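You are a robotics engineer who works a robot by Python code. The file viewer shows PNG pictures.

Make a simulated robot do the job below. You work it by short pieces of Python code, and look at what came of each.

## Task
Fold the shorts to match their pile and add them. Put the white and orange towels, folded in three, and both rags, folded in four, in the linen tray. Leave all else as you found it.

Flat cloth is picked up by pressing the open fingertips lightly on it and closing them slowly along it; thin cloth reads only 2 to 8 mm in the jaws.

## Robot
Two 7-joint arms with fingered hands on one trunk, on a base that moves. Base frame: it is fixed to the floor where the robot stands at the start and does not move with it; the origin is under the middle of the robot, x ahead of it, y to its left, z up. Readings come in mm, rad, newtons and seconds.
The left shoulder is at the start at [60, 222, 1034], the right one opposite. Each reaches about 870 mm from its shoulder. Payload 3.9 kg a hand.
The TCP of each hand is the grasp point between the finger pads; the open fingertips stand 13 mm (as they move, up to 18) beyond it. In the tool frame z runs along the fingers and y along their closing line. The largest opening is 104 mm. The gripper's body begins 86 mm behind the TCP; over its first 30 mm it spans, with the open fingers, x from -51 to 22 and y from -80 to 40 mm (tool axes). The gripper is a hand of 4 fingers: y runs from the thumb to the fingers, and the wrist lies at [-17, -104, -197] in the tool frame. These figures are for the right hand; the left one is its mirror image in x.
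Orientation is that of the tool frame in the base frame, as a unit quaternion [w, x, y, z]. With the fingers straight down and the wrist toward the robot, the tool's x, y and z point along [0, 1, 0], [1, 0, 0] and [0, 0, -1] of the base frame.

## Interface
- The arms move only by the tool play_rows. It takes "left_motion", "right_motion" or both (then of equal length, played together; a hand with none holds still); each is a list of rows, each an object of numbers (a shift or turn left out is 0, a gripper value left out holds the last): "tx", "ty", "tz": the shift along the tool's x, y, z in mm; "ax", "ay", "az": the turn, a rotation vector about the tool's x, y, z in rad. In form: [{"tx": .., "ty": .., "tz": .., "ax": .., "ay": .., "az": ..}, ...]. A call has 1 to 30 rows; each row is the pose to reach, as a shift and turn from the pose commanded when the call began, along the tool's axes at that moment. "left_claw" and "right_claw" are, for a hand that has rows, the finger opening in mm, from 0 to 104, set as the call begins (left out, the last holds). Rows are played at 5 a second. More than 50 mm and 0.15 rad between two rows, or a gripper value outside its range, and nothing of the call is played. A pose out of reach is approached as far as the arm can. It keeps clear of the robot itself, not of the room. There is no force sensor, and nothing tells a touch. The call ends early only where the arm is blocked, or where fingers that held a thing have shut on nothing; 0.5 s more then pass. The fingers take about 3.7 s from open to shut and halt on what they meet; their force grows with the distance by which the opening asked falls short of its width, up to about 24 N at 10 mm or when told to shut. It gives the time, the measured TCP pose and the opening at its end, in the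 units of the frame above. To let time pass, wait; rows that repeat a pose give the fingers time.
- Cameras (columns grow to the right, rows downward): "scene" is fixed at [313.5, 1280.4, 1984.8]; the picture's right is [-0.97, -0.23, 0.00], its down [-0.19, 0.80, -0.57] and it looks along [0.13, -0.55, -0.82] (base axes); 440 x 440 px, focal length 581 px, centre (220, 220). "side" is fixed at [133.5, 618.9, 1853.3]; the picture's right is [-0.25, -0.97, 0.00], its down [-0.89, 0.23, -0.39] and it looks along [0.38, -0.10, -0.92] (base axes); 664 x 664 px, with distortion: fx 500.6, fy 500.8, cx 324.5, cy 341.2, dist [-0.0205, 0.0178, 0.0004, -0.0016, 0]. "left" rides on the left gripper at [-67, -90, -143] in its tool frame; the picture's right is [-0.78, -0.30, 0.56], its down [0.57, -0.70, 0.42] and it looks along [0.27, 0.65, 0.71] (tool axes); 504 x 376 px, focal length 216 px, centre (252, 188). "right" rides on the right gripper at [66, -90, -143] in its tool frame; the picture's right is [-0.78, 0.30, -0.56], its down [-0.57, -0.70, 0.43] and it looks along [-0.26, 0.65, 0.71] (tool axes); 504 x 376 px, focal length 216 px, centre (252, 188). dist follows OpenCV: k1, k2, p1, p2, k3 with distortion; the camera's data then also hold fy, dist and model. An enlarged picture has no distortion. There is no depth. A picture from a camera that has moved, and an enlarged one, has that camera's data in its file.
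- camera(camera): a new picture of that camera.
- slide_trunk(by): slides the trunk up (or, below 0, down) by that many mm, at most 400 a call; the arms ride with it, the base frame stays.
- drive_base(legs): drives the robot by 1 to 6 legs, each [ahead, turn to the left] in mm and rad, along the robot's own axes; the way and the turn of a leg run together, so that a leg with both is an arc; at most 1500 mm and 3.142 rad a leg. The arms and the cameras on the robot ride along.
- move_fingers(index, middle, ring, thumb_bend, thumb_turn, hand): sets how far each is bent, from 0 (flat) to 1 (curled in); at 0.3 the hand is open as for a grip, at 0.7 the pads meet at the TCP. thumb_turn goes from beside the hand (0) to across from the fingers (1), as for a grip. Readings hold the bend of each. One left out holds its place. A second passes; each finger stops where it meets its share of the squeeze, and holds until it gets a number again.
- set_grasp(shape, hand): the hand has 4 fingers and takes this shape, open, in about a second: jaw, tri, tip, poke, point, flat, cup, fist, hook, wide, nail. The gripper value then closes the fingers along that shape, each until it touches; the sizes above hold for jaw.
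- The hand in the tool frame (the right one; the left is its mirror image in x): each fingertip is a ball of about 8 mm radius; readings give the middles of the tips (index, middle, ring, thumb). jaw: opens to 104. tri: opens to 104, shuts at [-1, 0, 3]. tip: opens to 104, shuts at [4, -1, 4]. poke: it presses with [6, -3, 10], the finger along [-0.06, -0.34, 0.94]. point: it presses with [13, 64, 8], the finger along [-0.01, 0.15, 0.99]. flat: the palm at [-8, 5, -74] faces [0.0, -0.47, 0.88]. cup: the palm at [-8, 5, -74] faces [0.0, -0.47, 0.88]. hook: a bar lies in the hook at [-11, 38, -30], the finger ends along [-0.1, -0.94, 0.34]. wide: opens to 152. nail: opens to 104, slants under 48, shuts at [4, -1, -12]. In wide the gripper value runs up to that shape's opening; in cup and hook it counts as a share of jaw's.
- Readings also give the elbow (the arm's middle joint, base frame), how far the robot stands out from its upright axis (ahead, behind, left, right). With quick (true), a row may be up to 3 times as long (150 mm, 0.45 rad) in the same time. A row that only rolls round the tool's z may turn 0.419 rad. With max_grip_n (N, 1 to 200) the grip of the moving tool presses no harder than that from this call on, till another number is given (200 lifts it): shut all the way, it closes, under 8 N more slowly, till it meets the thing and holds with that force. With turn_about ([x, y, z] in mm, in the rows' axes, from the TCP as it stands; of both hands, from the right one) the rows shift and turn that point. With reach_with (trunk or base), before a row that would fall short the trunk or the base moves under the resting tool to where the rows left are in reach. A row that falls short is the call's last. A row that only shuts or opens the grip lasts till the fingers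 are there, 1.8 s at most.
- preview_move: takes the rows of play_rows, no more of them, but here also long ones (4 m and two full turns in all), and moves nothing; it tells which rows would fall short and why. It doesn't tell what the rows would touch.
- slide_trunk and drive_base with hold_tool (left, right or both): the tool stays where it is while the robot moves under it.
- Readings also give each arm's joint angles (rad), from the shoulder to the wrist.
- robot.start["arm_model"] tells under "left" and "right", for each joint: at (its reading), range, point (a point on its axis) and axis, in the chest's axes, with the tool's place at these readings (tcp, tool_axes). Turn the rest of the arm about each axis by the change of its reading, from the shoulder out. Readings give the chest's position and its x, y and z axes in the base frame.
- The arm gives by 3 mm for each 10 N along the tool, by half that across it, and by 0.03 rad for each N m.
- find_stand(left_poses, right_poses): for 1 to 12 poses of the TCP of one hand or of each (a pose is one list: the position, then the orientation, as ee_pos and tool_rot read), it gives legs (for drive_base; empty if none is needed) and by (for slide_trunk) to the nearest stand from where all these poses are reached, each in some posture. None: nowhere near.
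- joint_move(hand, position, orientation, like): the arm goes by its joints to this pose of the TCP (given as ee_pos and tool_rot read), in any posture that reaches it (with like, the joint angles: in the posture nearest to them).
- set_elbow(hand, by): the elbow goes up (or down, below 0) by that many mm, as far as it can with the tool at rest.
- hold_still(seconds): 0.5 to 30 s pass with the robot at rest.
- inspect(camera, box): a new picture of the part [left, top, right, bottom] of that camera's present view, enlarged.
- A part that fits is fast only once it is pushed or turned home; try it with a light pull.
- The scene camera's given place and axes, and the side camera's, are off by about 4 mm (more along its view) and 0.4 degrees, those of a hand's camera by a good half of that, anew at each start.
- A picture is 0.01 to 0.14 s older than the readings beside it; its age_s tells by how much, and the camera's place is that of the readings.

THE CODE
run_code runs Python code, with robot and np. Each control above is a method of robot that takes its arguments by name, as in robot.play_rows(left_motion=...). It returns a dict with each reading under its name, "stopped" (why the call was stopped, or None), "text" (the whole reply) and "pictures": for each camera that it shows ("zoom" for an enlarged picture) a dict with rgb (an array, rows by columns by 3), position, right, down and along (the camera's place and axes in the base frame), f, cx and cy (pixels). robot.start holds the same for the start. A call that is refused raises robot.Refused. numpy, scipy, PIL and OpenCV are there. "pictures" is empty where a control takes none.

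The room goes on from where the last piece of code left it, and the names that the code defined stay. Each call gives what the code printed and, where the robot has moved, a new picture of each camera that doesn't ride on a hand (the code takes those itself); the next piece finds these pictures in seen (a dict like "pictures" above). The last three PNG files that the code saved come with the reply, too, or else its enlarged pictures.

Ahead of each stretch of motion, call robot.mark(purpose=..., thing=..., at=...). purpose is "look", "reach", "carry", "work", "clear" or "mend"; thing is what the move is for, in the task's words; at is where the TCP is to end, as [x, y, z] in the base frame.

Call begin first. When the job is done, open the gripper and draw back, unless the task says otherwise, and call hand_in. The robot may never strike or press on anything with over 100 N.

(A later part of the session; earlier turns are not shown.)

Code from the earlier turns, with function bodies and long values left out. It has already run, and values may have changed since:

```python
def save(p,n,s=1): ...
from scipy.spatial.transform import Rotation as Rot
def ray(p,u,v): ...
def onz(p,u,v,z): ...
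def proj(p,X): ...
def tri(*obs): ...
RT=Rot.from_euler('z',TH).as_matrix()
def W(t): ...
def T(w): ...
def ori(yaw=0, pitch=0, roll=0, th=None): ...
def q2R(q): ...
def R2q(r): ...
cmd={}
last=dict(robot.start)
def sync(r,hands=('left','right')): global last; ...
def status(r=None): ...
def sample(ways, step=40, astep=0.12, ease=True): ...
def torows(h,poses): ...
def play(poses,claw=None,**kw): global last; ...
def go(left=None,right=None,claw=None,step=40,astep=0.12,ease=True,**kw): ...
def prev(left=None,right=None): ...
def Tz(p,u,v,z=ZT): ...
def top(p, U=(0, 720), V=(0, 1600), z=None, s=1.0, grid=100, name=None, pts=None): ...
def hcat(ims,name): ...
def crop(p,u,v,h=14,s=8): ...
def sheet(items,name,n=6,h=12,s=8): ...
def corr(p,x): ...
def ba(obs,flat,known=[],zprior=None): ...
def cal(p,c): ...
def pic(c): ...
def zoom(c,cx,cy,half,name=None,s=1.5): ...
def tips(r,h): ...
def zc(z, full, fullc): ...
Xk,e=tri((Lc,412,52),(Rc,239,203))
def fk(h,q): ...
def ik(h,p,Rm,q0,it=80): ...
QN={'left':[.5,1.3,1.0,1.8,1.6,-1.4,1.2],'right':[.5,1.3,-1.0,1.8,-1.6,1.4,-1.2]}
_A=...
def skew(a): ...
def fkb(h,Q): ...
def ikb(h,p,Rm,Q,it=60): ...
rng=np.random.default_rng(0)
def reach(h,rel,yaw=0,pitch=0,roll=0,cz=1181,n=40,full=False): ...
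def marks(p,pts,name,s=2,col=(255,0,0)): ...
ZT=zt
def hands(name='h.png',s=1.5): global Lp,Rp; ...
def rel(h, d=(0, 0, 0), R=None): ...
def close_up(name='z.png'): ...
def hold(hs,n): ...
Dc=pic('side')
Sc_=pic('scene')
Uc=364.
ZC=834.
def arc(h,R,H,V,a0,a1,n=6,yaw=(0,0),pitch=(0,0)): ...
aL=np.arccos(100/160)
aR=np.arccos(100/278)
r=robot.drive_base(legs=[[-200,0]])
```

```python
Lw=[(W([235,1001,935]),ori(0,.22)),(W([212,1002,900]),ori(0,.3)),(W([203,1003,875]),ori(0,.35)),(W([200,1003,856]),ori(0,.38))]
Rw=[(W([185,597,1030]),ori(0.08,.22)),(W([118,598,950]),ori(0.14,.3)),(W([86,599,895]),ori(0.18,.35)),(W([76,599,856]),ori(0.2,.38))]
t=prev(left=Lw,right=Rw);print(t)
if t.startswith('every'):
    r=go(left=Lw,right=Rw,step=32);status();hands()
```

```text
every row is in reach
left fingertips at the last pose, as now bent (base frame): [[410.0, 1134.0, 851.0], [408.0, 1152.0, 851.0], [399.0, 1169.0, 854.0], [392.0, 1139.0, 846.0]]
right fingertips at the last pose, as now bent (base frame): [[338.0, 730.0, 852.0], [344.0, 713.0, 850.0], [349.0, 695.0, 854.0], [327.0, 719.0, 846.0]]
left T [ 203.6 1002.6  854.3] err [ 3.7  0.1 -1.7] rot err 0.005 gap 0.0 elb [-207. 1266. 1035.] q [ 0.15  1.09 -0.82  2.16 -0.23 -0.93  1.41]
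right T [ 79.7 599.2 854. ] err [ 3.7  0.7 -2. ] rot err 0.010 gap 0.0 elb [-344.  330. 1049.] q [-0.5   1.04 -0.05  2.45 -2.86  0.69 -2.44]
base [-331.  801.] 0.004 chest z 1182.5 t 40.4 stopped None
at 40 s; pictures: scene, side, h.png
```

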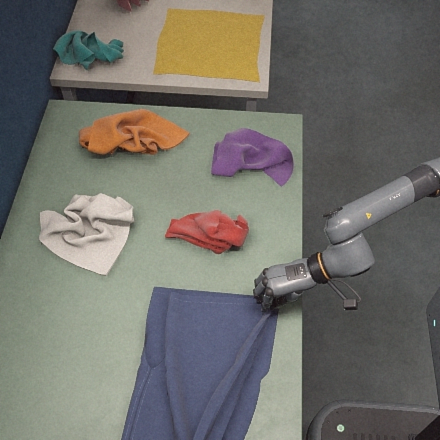

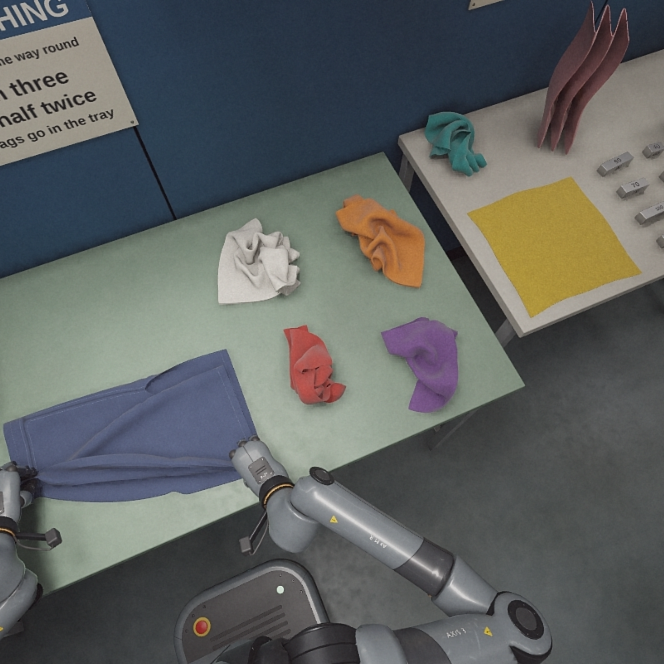

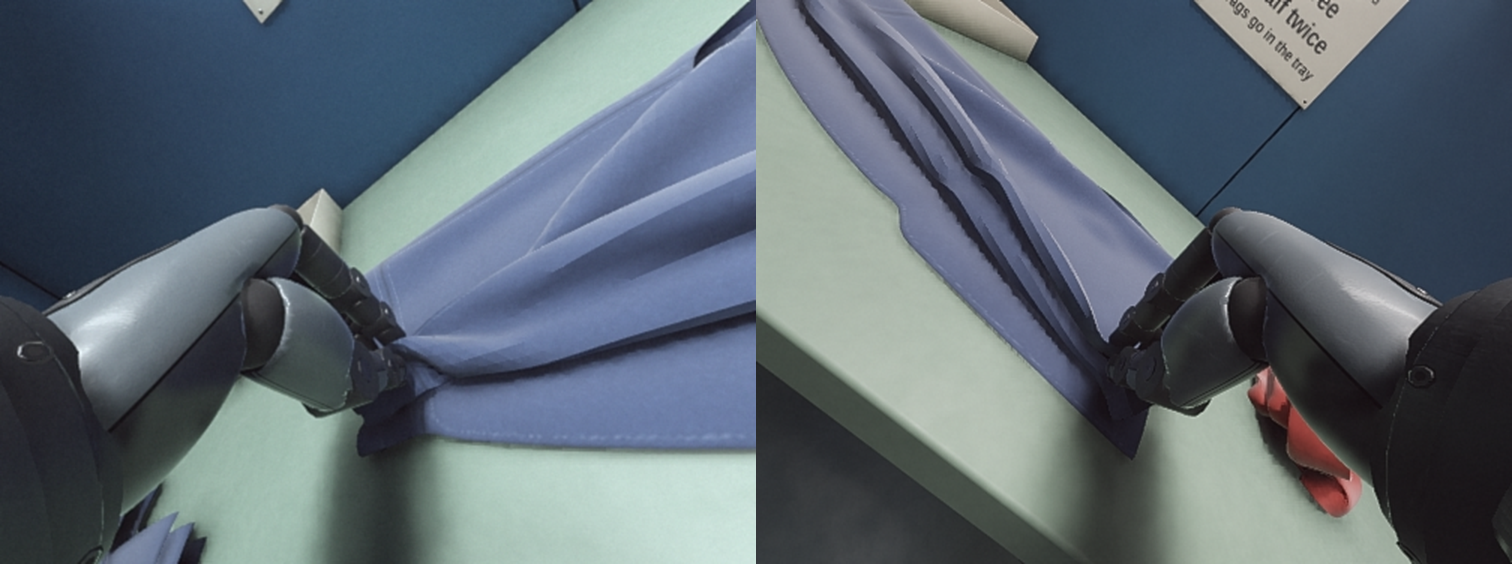

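```python
def ztop(c,U,V,z=None,s=2.,name=None,grid=50,pts=None):
    # enlarged picture of a table patch, rectified
    z=ZT+5 if z is None else z
    p=pic(c);px=proj(p,[W([u,v,zz]) for u in U for v in V for zz in(z,z+30)])
    n=p['rgb'].shape;lo=np.maximum(px.min(0),0);hi=np.minimum(px.max(0),[n[1],n[0]]);cx,cy=(lo+hi)/2
    half=min(max((hi-lo)[1]/2,(hi-lo)[0]/2*n[0]/n[1]),n[0]/2)
    q=cal(zoom(c,cx,cy,half),c)
    return top(q,U,V,z,s,grid,name,pts),q
im,q=ztop('side',(0,420),(520,1080),name='a.png',s=2.2)
im,q=ztop('scene',(0,420),(520,1080),name='b.png',s=2.2)
close_up()
```

```text
at 40 s; pictures: a.png, b.png, z.png
```

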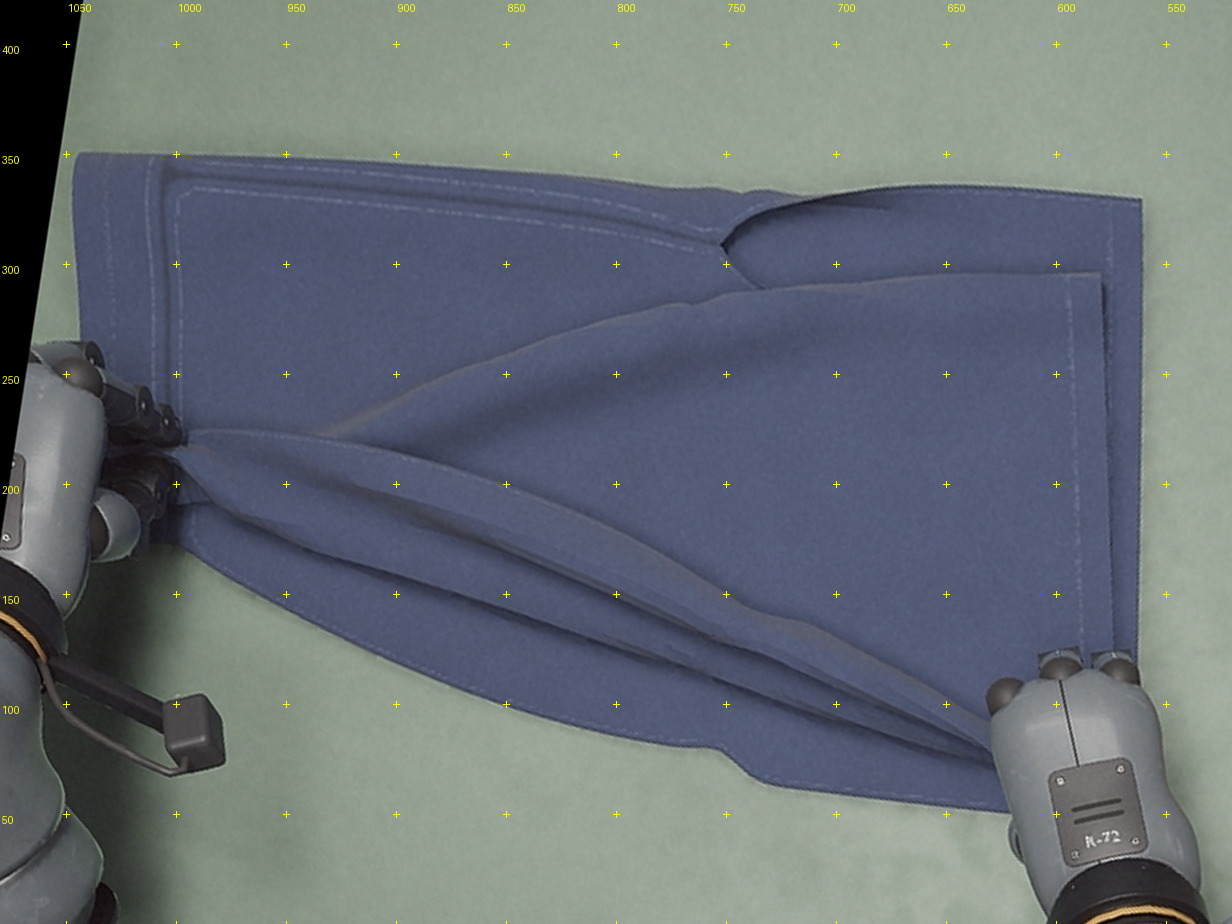

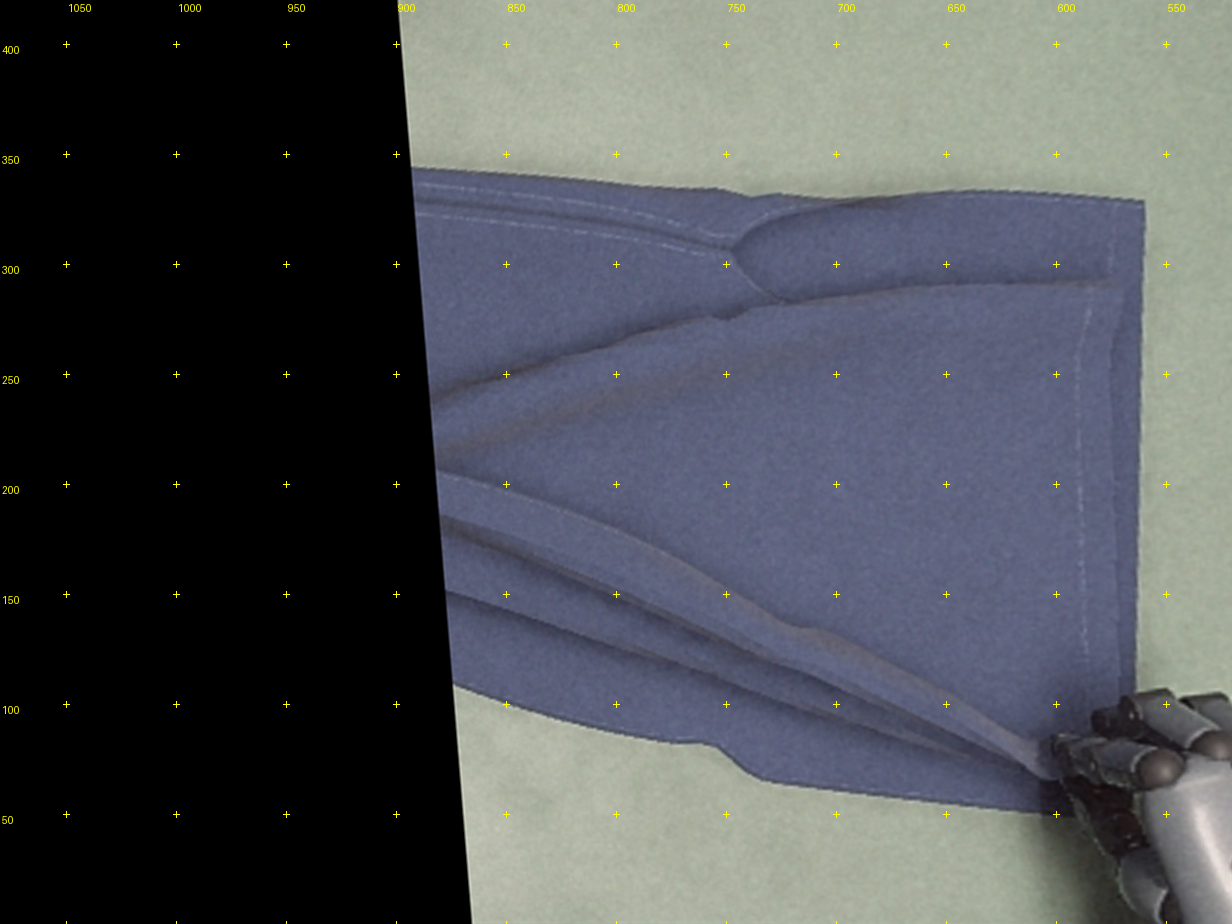

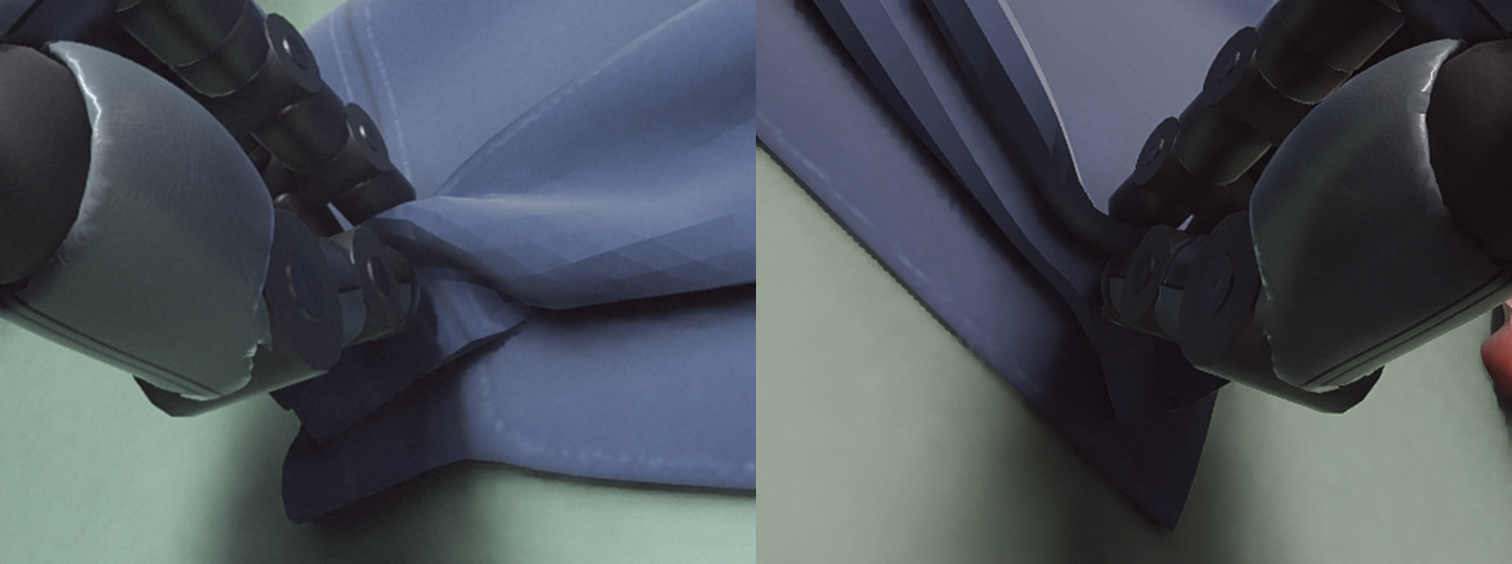

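```python
robot.mark(purpose='mend',thing='shorts',at=W([72,598,856]).tolist())
r0=robot.camera(camera='left')
Lw=[(W([240,1004,905]),ori(0,.3)),(W([310,1006,955]),ori(0,.2)),(W([385,1006,983]),ori(0,.15)),(W([410,1005,975]),ori(0,.15))]
Rw=[(W([150,596,945]),ori(0.15,.3)),(W([275,593,1055]),ori(0.1,.2)),(W([385,593,1092]),ori(0.1,.15)),(W([420,594,1090]),ori(0.1,.15))]
r=go(left=Lw,right=Rw,step=35);status();hands()
im,q=ztop('side',(0,520),(520,1080),name='a.png',s=1.8)
```

```text
left T [ 414.6 1004.6  971.9] err [ 4.6  0.3 -3.1] rot err 0.004 gap 0.0 elb [ -25. 1186. 1099.] q [ 0.94  0.85 -0.85  1.51  0.67 -1.07  0.84]
right T [ 424.8  594.2 1086.2] err [ 4.7  0.9 -3.8] rot err 0.005 gap 0.0 elb [   4.  433. 1137.] q [ 1.09  0.78 -0.4   1.15 -2.29  1.26 -2.94]
base [-331.  801.] 0.005 chest z 1181.9 t 43.8 stopped None
at 44 s; pictures: scene, side, h.png, a.png
```

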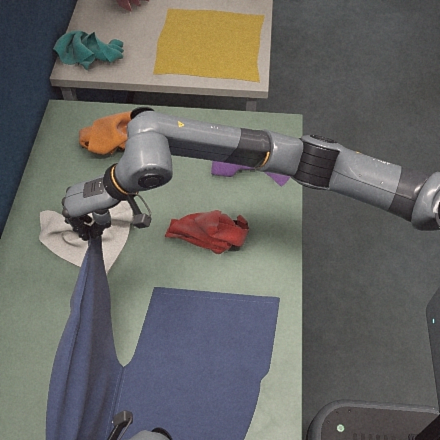

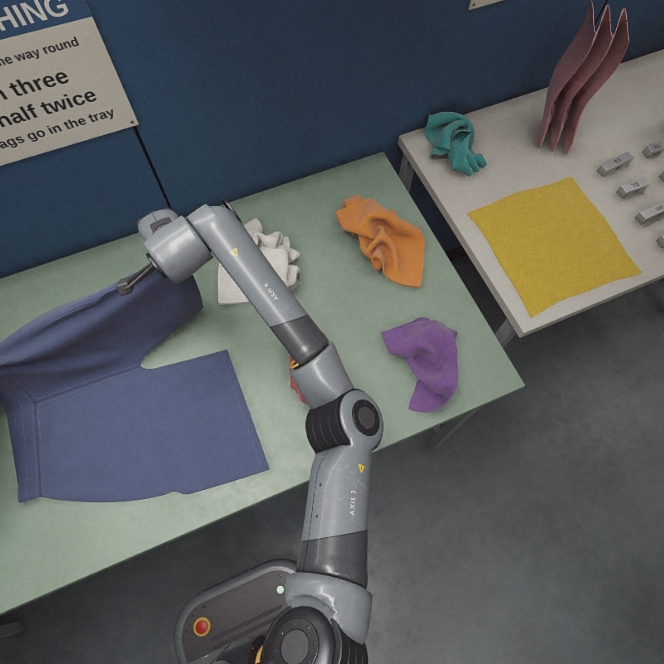

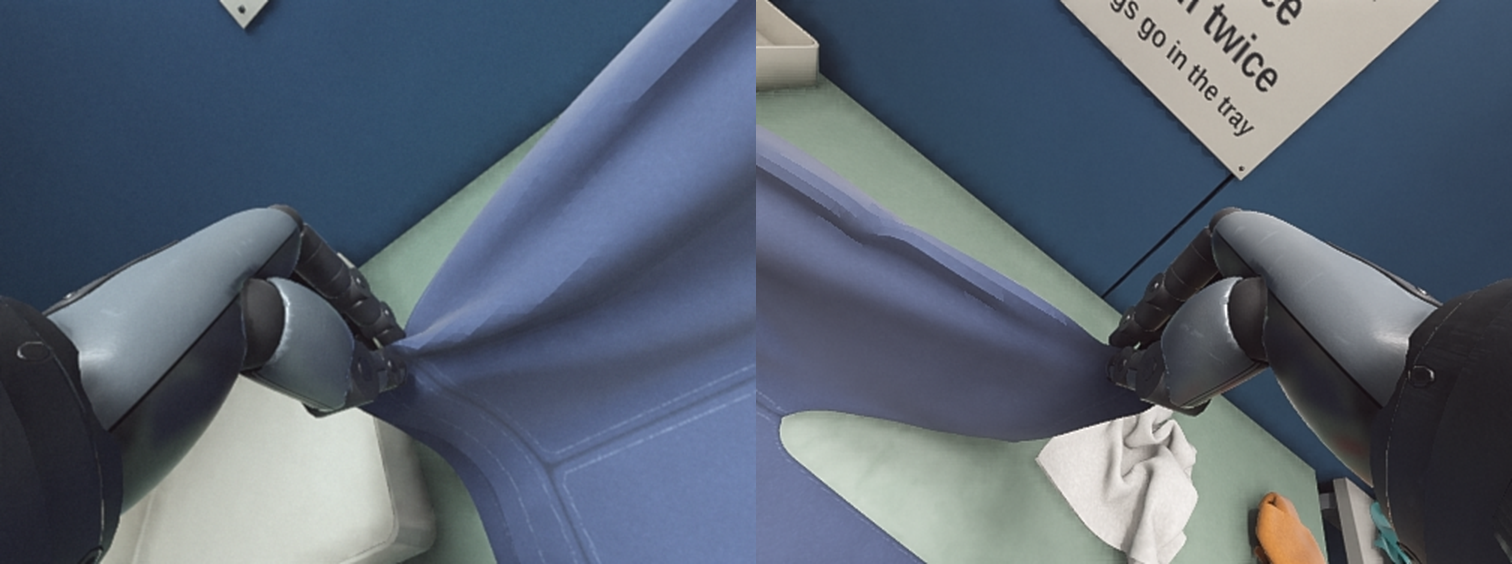

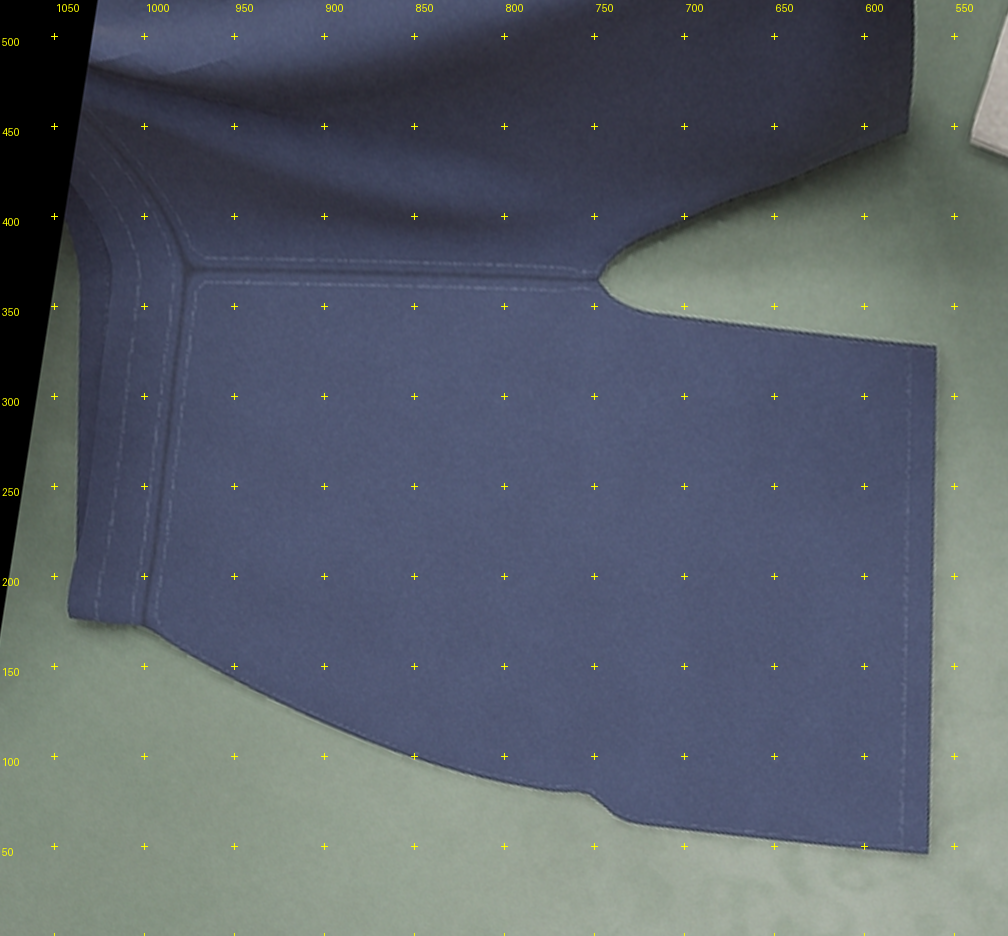

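```python
def resync(hs=('left','right')):
    r=robot.camera(camera='left');global last;last=r
    for h in hs: cmd[h]=(np.array(r[h+'_ee_pos'],float)-RT@np.array([.5,0,-.7]),q2R(r[h+'_tool_rot']))
resync()
Dc=pic('side');Xk,e=tri((Rp,177.3,294),(Dc,*proj(Dc,W([447,576,ZT+5]))[0]));print('inner hem corner',T(Xk),e)
robot.mark(purpose='work',thing='shorts',at=W([72,598,856]).tolist())
Lw=[(W([365,1006,980]),ori(0,.18)),(W([345,1008,968]),ori(0,.2)),(W([285,1009,925]),ori(0,.28))]
Rw=[(W([360,590,1088]),ori(0.1,.18)),(W([325,589,1068]),ori(0.1,.2)),(W([222,589,978]),ori(0.12,.28))]
r=go(left=Lw,right=Rw,step=25);status();hands()
im,q=ztop('scene',(0,520),(520,900),name='a.png',s=1.8)
```

```text
Traceback (most recent call last):
  File "code27", line 5, in <module>
    resync()
    ~~~~~~^^
  File "code27", line 4, in resync
    for h in hs: cmd[h]=(np.array(r[h+'_ee_pos'],float)-RT@np.array([.5,0,-.7]),q2R(r[h+'_tool_rot']))
                                  ~^^^^^^^^^^^^^
KeyError: 'left_ee_pos'
at 44 s; pictures: none, as the robot has not moved
```

```python
def resync(hs=('left','right')):
    for h in hs: cmd[h]=(np.array(last[h+'_ee_pos'],float)-RT@np.array([.5,0,-.7]),q2R(last[h+'_tool_rot']))
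last=r
resync()
def drive(legs,**kw):
    global last
    b0=last['robot x, y, heading'];r=robot.drive_base(legs=legs,**kw);b1=r['robot x, y, heading'];last=r
    Rz=Rot.from_euler('z',b1[2]-b0[2]);ht=kw.get('hold_tool')
    for h in cmd:
        if ht in(h,'both'): sync(r,[h]);continue
        cmd[h]=(np.array([b1[0],b1[1],0])+Rz.apply(cmd[h][0]-[b0[0],b0[1],0]),Rz*cmd[h][1])
    if r['stopped']:print('STOP',r['text'][:400])
    return r
Dc=pic('side');Xk,e=tri((Rp,177.3,294),(Dc,*proj(Dc,W([447,576,ZT+5]))[0]));print('inner hem corner',T(Xk),e)
robot.mark(purpose='work',thing='shorts',at=W([72,598,856]).tolist())
Lw=[(W([365,1006,980]),ori(0,.18)),(W([345,1008,968]),ori(0,.2)),(W([285,1009,925]),ori(0,.28))]
Rw=[(W([360,590,1088]),ori(0.1,.18)),(W([325,589,1068]),ori(0.1,.2)),(W([222,589,978]),ori(0.12,.28))]
r=go(left=Lw,right=Rw,step=25);status();hands()
im,q=ztop('scene',(0,520),(520,900),name='a.png',s=1.8)
```

```text
inner hem corner [435.45374414 573.20059029 852.3       ] [2.9, 2.9]
left T [ 285.3 1008.6  925.3] err [ 0.4 -0.4  0.3] rot err 0.002 gap 0.0 elb [-130. 1257. 1068.] q [ 0.5   1.09 -0.79  2.06  0.27 -1.04  1.18]
right T [222.2 589.3 977.7] err [ 0.2  0.3 -0.3] rot err 0.001 gap 0.0 elb [-171.  314. 1083.] q [ 0.28  1.18 -0.19  2.14 -2.37  1.07 -2.48]
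base [-331.  801.] 0.005 chest z 1181.9 t 47.1 stopped None
at 48 s; pictures: scene, side, h.png, a.png
```

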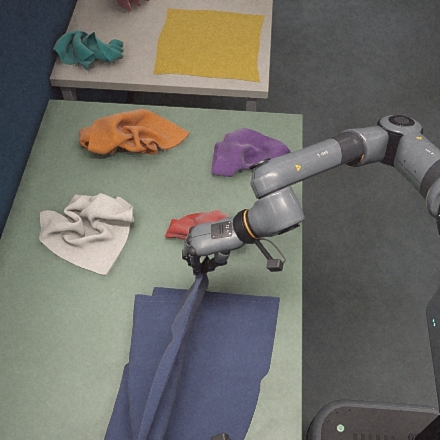

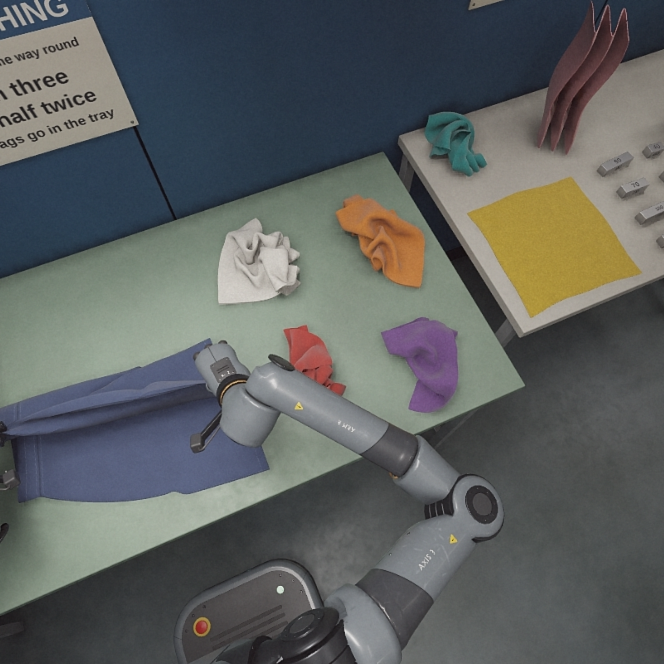

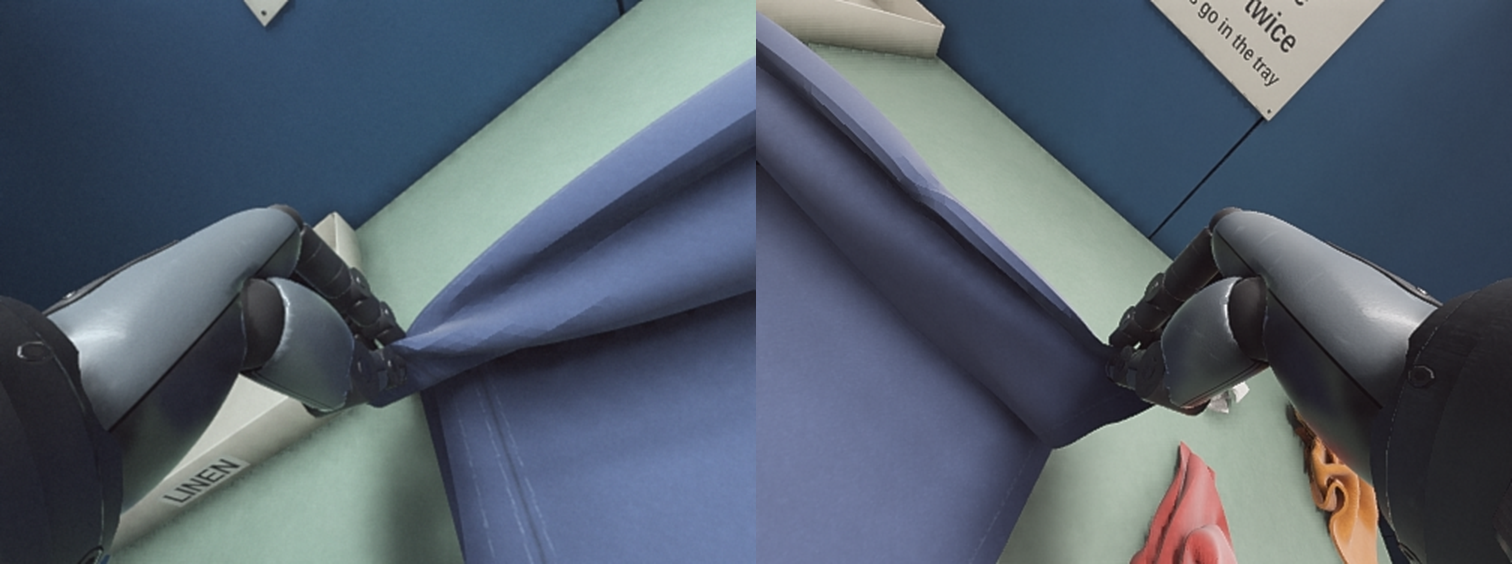

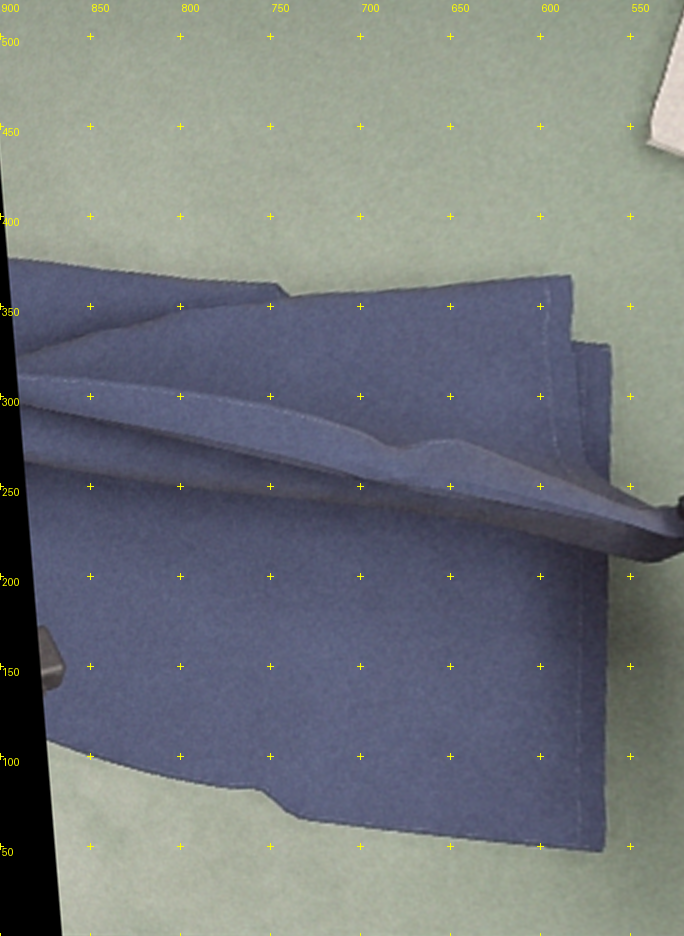

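```python
Lw=[(W([235,1006,885]),ori(0,.34)),(W([208,1003,865]),ori(0,.38)),(W([198,1001,856]),ori(0,.38))]
Rw=[(W([125,589,900]),ori(0.2,.34)),(W([82,591,868]),ori(0.25,.38)),(W([66,593,856]),ori(0.25,.38))]
r=go(left=Lw,right=Rw,step=28);status()
im,q=ztop('side',(0,420),(520,1080),name='a.png',s=2.2);close_up()
```

```text
left T [ 197.4 1000.5  855.7] err [-0.5 -0.6 -0.3] rot err 0.007 gap 0.0 elb [-207. 1268. 1038.] q [ 0.15  1.11 -0.83  2.19 -0.23 -0.96  1.42]
right T [ 66.8 593.1 855.5] err [ 0.8  0.2 -0.5] rot err 0.006 gap 0.0 elb [-364.  329. 1064.] q [-0.61  1.06  0.03  2.46 -2.77  0.58 -2.53]
base [-331.  801.] 0.005 chest z 1181.1 t 49.9 stopped None
at 50 s; pictures: scene, side, a.png, z.png
```

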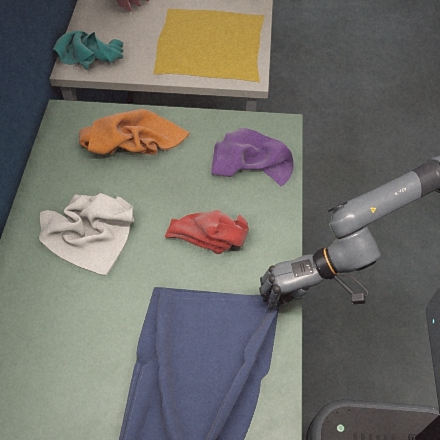

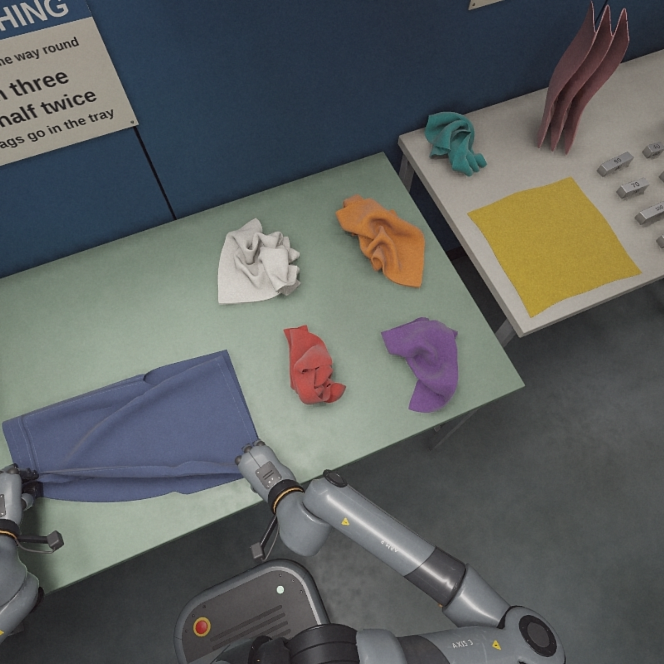

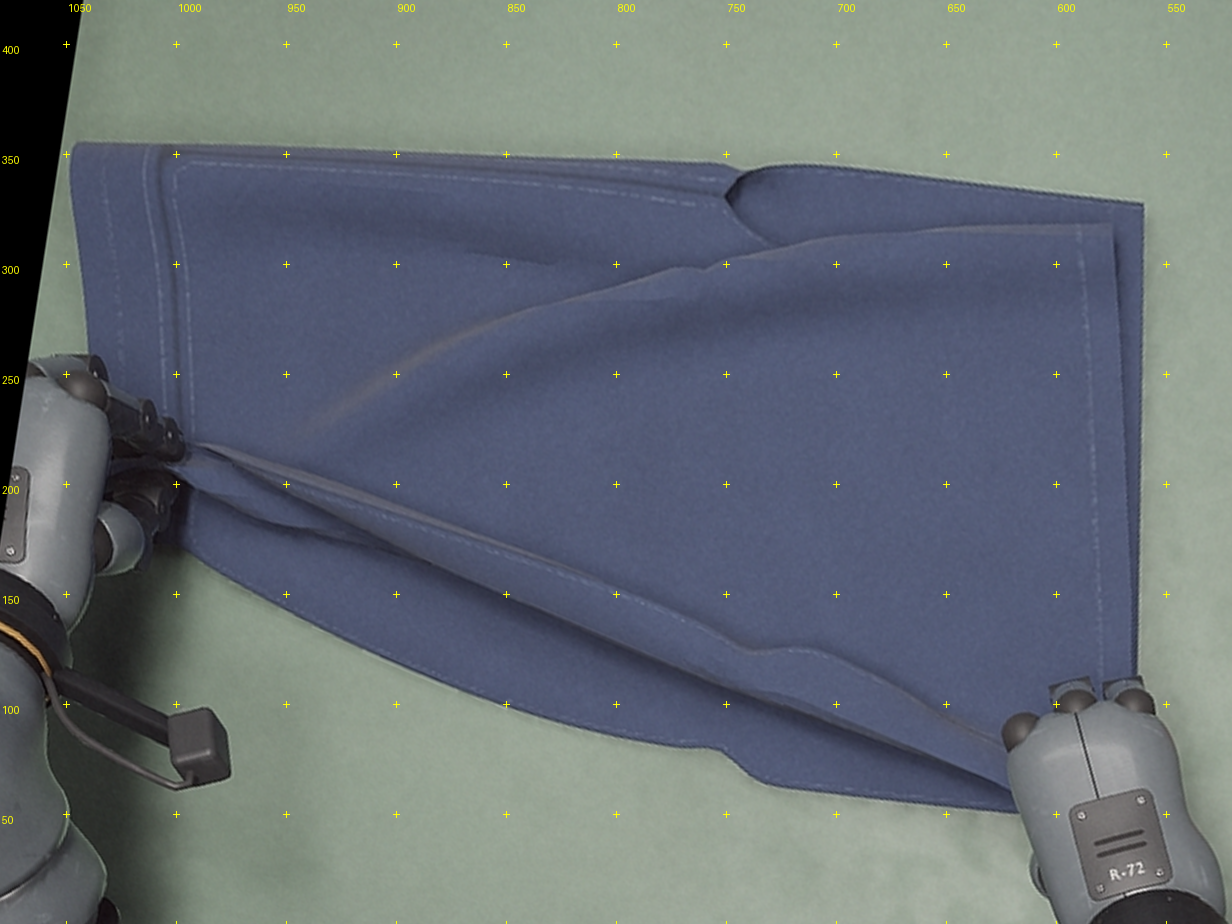

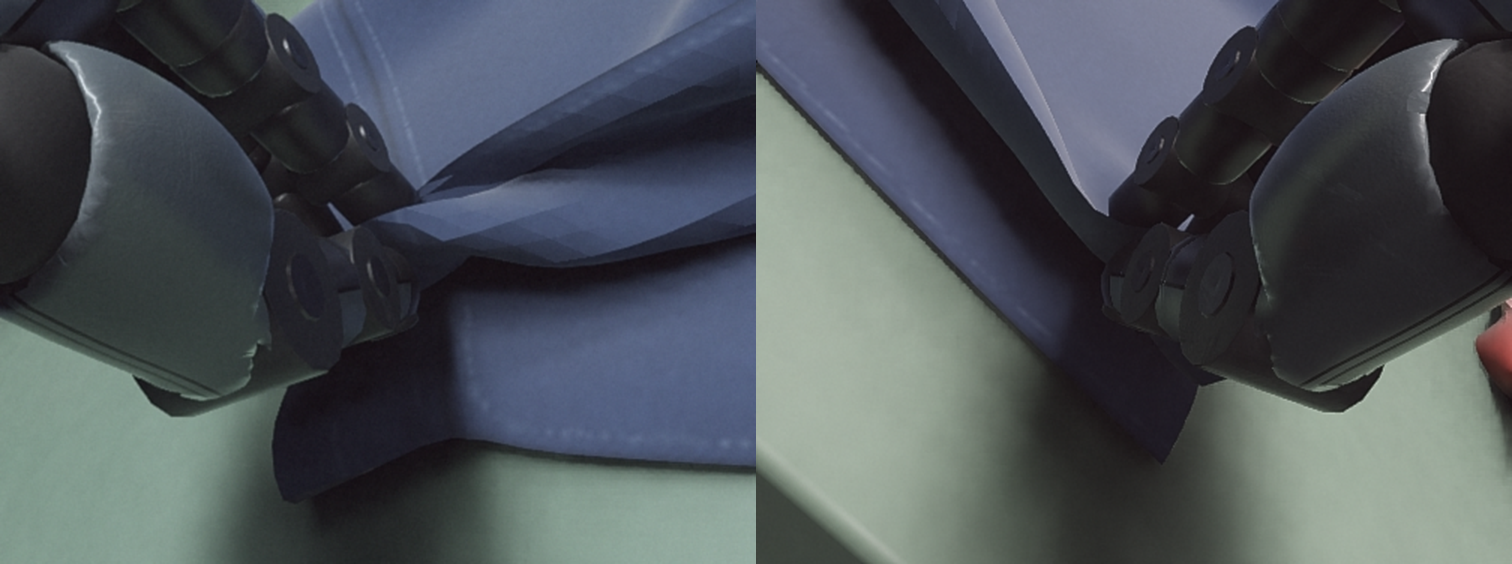

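```python
robot.mark(purpose='clear',thing='shorts',at=W([40,560,960]).tolist())
r=play({'left':[rel('left',(0,0,2))]*5,'right':[rel('right',(0,0,2))]*5},claw=dict(left=46,right=46))
r=go(left=[rel('left',(-12,0,20)),(W([150,1040,950]),ori(-.2,.1))],right=[rel('right',(-8,0,20)),(W([60,560,950]),ori(.3,.1))],step=25);status()
im,q=ztop('side',(0,420),(520,1080),name='a.png',s=2.2);hands()
```

```text
left T [ 150.1 1039.   950.4] err [ 0.2 -1.   0.4] rot err 0.007 gap 45.3 elb [-222. 1308. 1215.] q [ 0.21  1.71 -0.56  2.49  0.66 -0.79  1.16]
right T [ 60.4 559.8 949.3] err [ 0.5 -0.1 -0.7] rot err 0.002 gap 46.0 elb [-317.  291. 1156.] q [-0.62  1.4   0.48  2.43 -1.99  0.87 -2.74]
base [-331.  801.] 0.005 chest z 1182.6 t 53.3 stopped None
at 53 s; pictures: scene, side, a.png, h.png
```

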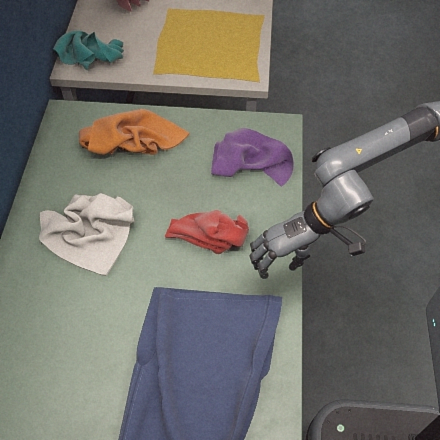

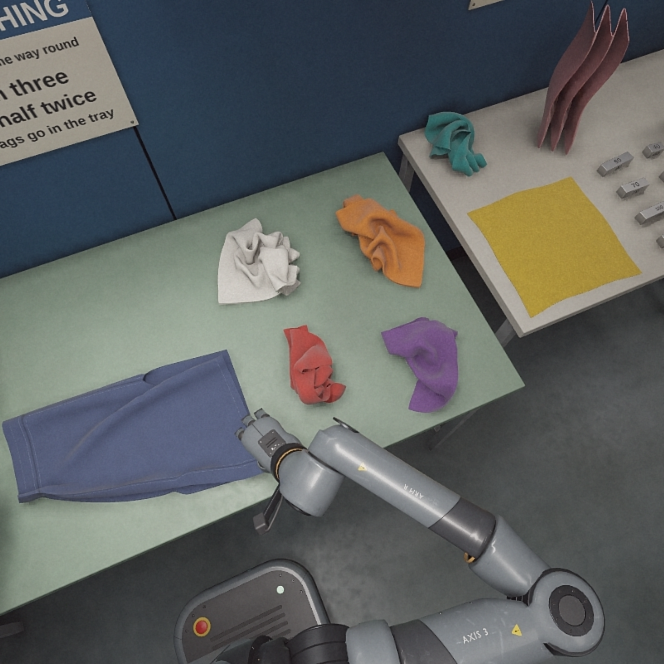

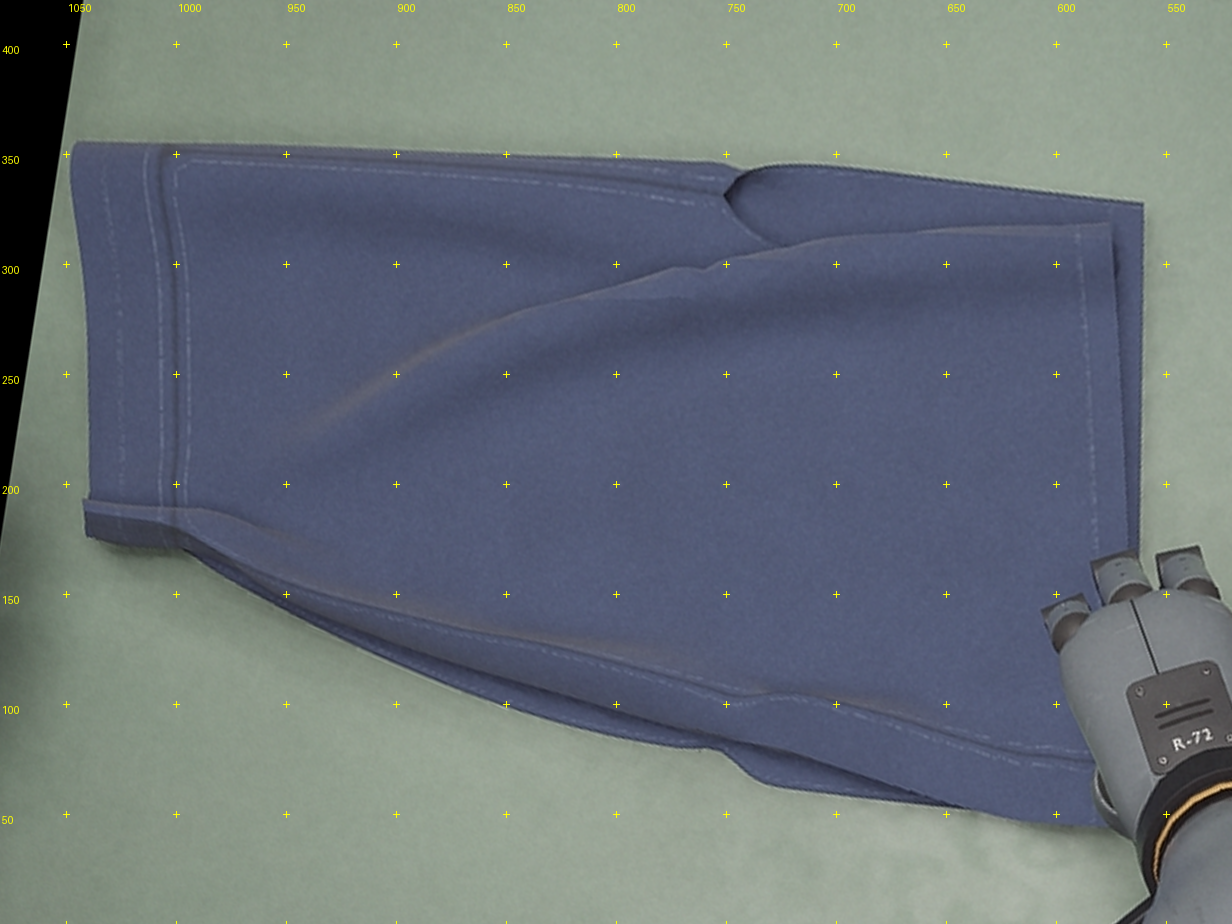

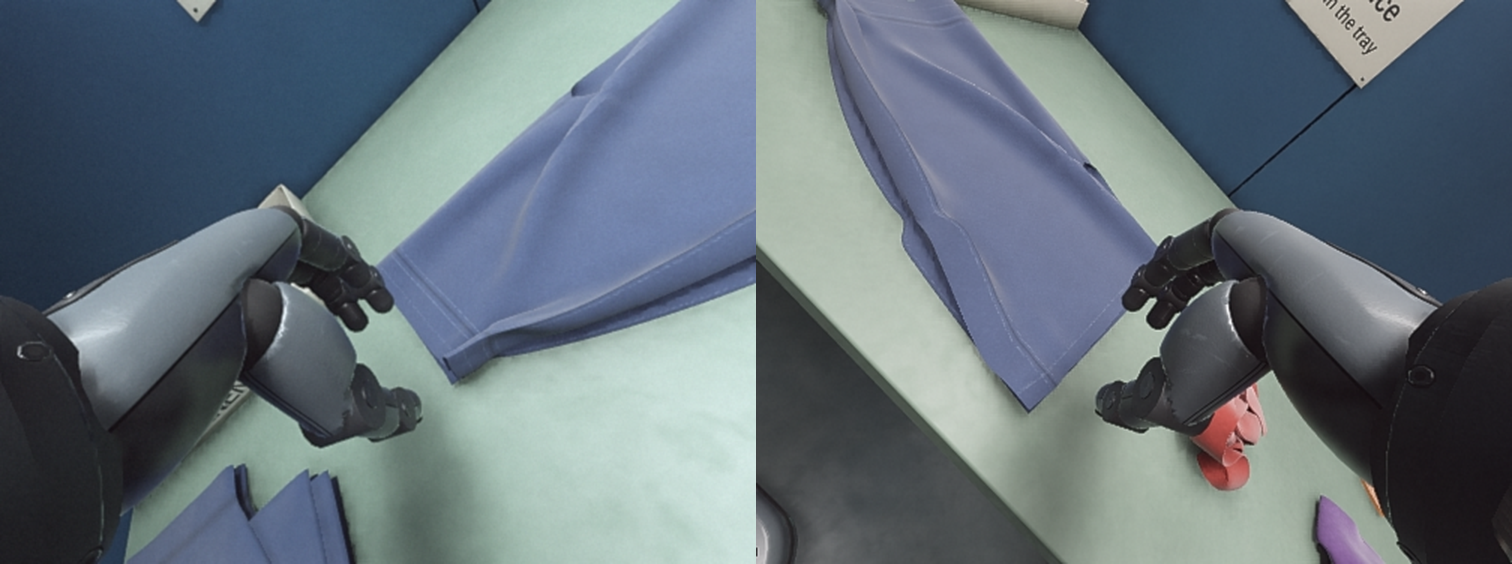

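```python
def reachT(h,pT,yaw,pitch,base,roll=0,cz=1181,n=40,full=False):
    d=np.array(pT[:2],float)-base[:2];c,s=np.cos(base[2]),np.sin(base[2])
    return reach(h,[c*d[0]+s*d[1],-s*d[0]+c*d[1],pT[2]],yaw-base[2],pitch,roll,cz,n,full)
def margin(h,*a,**k):
    Q,el=reachT(h,*a,full=True,**k)
    if len(Q)==0:return '--'
    lo,hi=_A[h][5].T;m=np.minimum(Q-lo,hi-Q).min(1);return '%d:%.2f'%(len(Q),m.max())
for base in([-173,777,-.3],[-200,790,-.15],[-180,800,0]):
    base=np.array(base,float);print(base)
    for V,z,p in[(1025,834,0),(900,970,0),(770,1070,.1),(640,970,.2),(515,860,.0),(515,860,.3)]:
        print(V,z,p,'L',margin('left',[335,V,z],-1.45,-p,base),'R',margin('right',[200,V,z],1.45,p,base))
```

```text
[-1.73e+02  7.77e+02 -3.00e-01]
1025 834 0 L 31:0.55 R --
900 970 0 L 34:0.37 R --
770 1070 0.1 L 36:0.32 R 12:0.55
640 970 0.2 L 15:0.55 R 16:0.58
515 860 0.0 L 12:0.88 R 15:0.74
515 860 0.3 L 3:0.75 R 23:0.84
[-2.0e+02  7.9e+02 -1.5e-01]
1025 834 0 L 26:0.67 R --
900 970 0 L 34:0.45 R 11:0.45
770 1070 0.1 L 18:0.55 R 8:0.51
640 970 0.2 L 10:0.84 R 19:0.57
515 860 0.0 L -- R 17:0.75
515 860 0.3 L -- R 10:0.84
[-180.  800.    0.]
1025 834 0 L 22:0.68 R --
900 970 0 L 20:0.49 R 11:0.35
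770 1070 0.1 L 20:0.63 R 18:0.34
640 970 0.2 L -- R 23:0.40
515 860 0.0 L -- R 15:0.64
515 860 0.3 L -- R 18:0.74
at 53 s; pictures: none, as the robot has not moved
```

```python
def reach(h,rel,yaw=0,pitch=0,roll=0,cz=1181,n=40,full=False):
    Q=np.array(QN[h])+rng.normal(0,.7,(n,7))
    Q,e,pts=ikb(h,np.array(rel,float)-[0,0,cz],ori(yaw,pitch,roll,th=0).as_matrix(),Q)
    el=pts[:,3]+[0,0,cz];s=1 if h=='left' else -1
    ok=(el[:,2]>ZT+70)&((s*el[:,1]>230)|(el[:,0]>260))&(s*Q[:,5]<0)
    if full: return Q[ok&(e<1)],el[ok&(e<1)]
    return int(e[ok].min()) if ok.any() else -1
for base in([-173,777,-.3],[-200,790,-.15],[-180,800,0],[-200,860,-.3],[-200,900,-.45]):
    base=np.array(base,float);print(base)
    print(' R start',[(y,margin('right',[200,1022,834],y,0,base)) for y in(.5,.8,1.1,1.4)])
    print(' L end',[(y,margin('left',[335,515,860],y,0,base)) for y in(-.5,-.8,-1.1,-1.4)])
Q,el=reachT('right',[200,1022,834],1.1,0,np.array([-173,777,-.3]),full=True);print(Q.round(2)[:5],el.round()[:5])
```

```text
[-1.73e+02  7.77e+02 -3.00e-01]
 R start [(0.5, '23:0.16'), (0.8, '23:0.23'), (1.1, '20:0.27'), (1.4, '8:0.20')]
 L end [(-0.5, '6:0.68'), (-0.8, '8:0.82'), (-1.1, '5:0.82'), (-1.4, '8:0.87')]
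[-2.0e+02  7.9e+02 -1.5e-01]
 R start [(0.5, '25:0.37'), (0.8, '22:0.44'), (1.1, '20:0.41'), (1.4, '6:0.39')]
 L end [(-0.5, '15:0.60'), (-0.8, '13:0.69'), (-1.1, '12:0.65'), (-1.4, '17:0.69')]
[-180.  800.    0.]
 R start [(0.5, '27:0.51'), (0.8, '24:0.60'), (1.1, '20:0.66'), (1.4, '11:0.18')]
 L end [(-0.5, '8:0.36'), (-0.8, '11:0.44'), (-1.1, '11:0.47'), (-1.4, '19:0.43')]
[-2.0e+02  8.6e+02 -3.0e-01]
 R start [(0.5, '28:0.44'), (0.8, '26:0.51'), (1.1, '18:0.25'), (1.4, '8:0.47')]
 L end [(-0.5, '15:0.57'), (-0.8, '12:0.66'), (-1.1, '17:0.71'), (-1.4, '21:0.70')]
[-2.0e+02  9.0e+02 -4.5e-01]
 R start [(0.5, '24:0.42'), (0.8, '20:0.48'), (1.1, '6:0.10'), (1.4, '12:0.46')]
 L end [(-0.5, '17:0.66'), (-0.8, '17:0.73'), (-1.1, '17:0.77'), (-1.4, '23:0.75')]
[[ 1.11 -0.16 -1.27  1.25 -2.26  0.95 -2.95]
 [ 2.13 -0.26 -2.07  1.25 -0.88  0.13 -2.95]
 [ 1.99 -0.22 -1.93  1.21 -1.32  0.29 -2.71]
 [ 1.11 -0.16 -1.27  1.25 -2.26  0.95 -2.95]
 [ 1.69 -0.15 -1.69  1.21 -1.73  0.54 -2.68]] [[ 313. -103. 1049.]
 [ 290.  -13. 1265.]
 [ 311.  -30. 1242.]
 [ 313. -103. 1049.]
 [ 337.  -64. 1182.]]
at 53 s; pictures: none, as the robot has not moved
```

```python
robot.mark(purpose='reach',thing='shorts',at=W([208,1016,836]).tolist())
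r=drive([[132,-0.155]]);status()
Lw=[(W([330,1030,930]),ori(-1.2)),(W([324,1017,880]),ori(-1.65))]
Rw=[(W([205,900,930]),ori(0.9)),(W([206,1014,880]),ori(1.15))]
print(prev(left=Lw+[(W([324,1017,834]),ori(-1.65))],right=Rw+[(W([206,1014,834]),ori(1.15))]))
```

```text
left T [313.5 953.9 949.2] err [ 3.6  0.6 -0.8] rot err 0.008 gap 45.3 elb [ -14. 1276. 1216.] q [ 0.2   1.72 -0.56  2.49  0.66 -0.79  1.16]
right T [151.5 492.8 948.5] err [ 3.3  0.4 -1.5] rot err 0.004 gap 46.0 elb [-264.  285. 1156.] q [-0.62  1.4   0.48  2.43 -1.99  0.86 -2.74]
base [-202.  790.] -0.147 chest z 1182.4 t 55.0 stopped None
every row is in reach
left fingertips at the last pose, as now bent (base frame): [[513.0, 1141.0, 830.0], [534.0, 1143.0, 830.0], [555.0, 1144.0, 834.0], [518.0, 1205.0, 831.0]]
right fingertips at the last pose, as now bent (base frame): [[406.0, 1184.0, 828.0], [426.0, 1179.0, 828.0], [447.0, 1173.0, 831.0], [398.0, 1121.0, 830.0]]
at 55 s; pictures: scene, side
```

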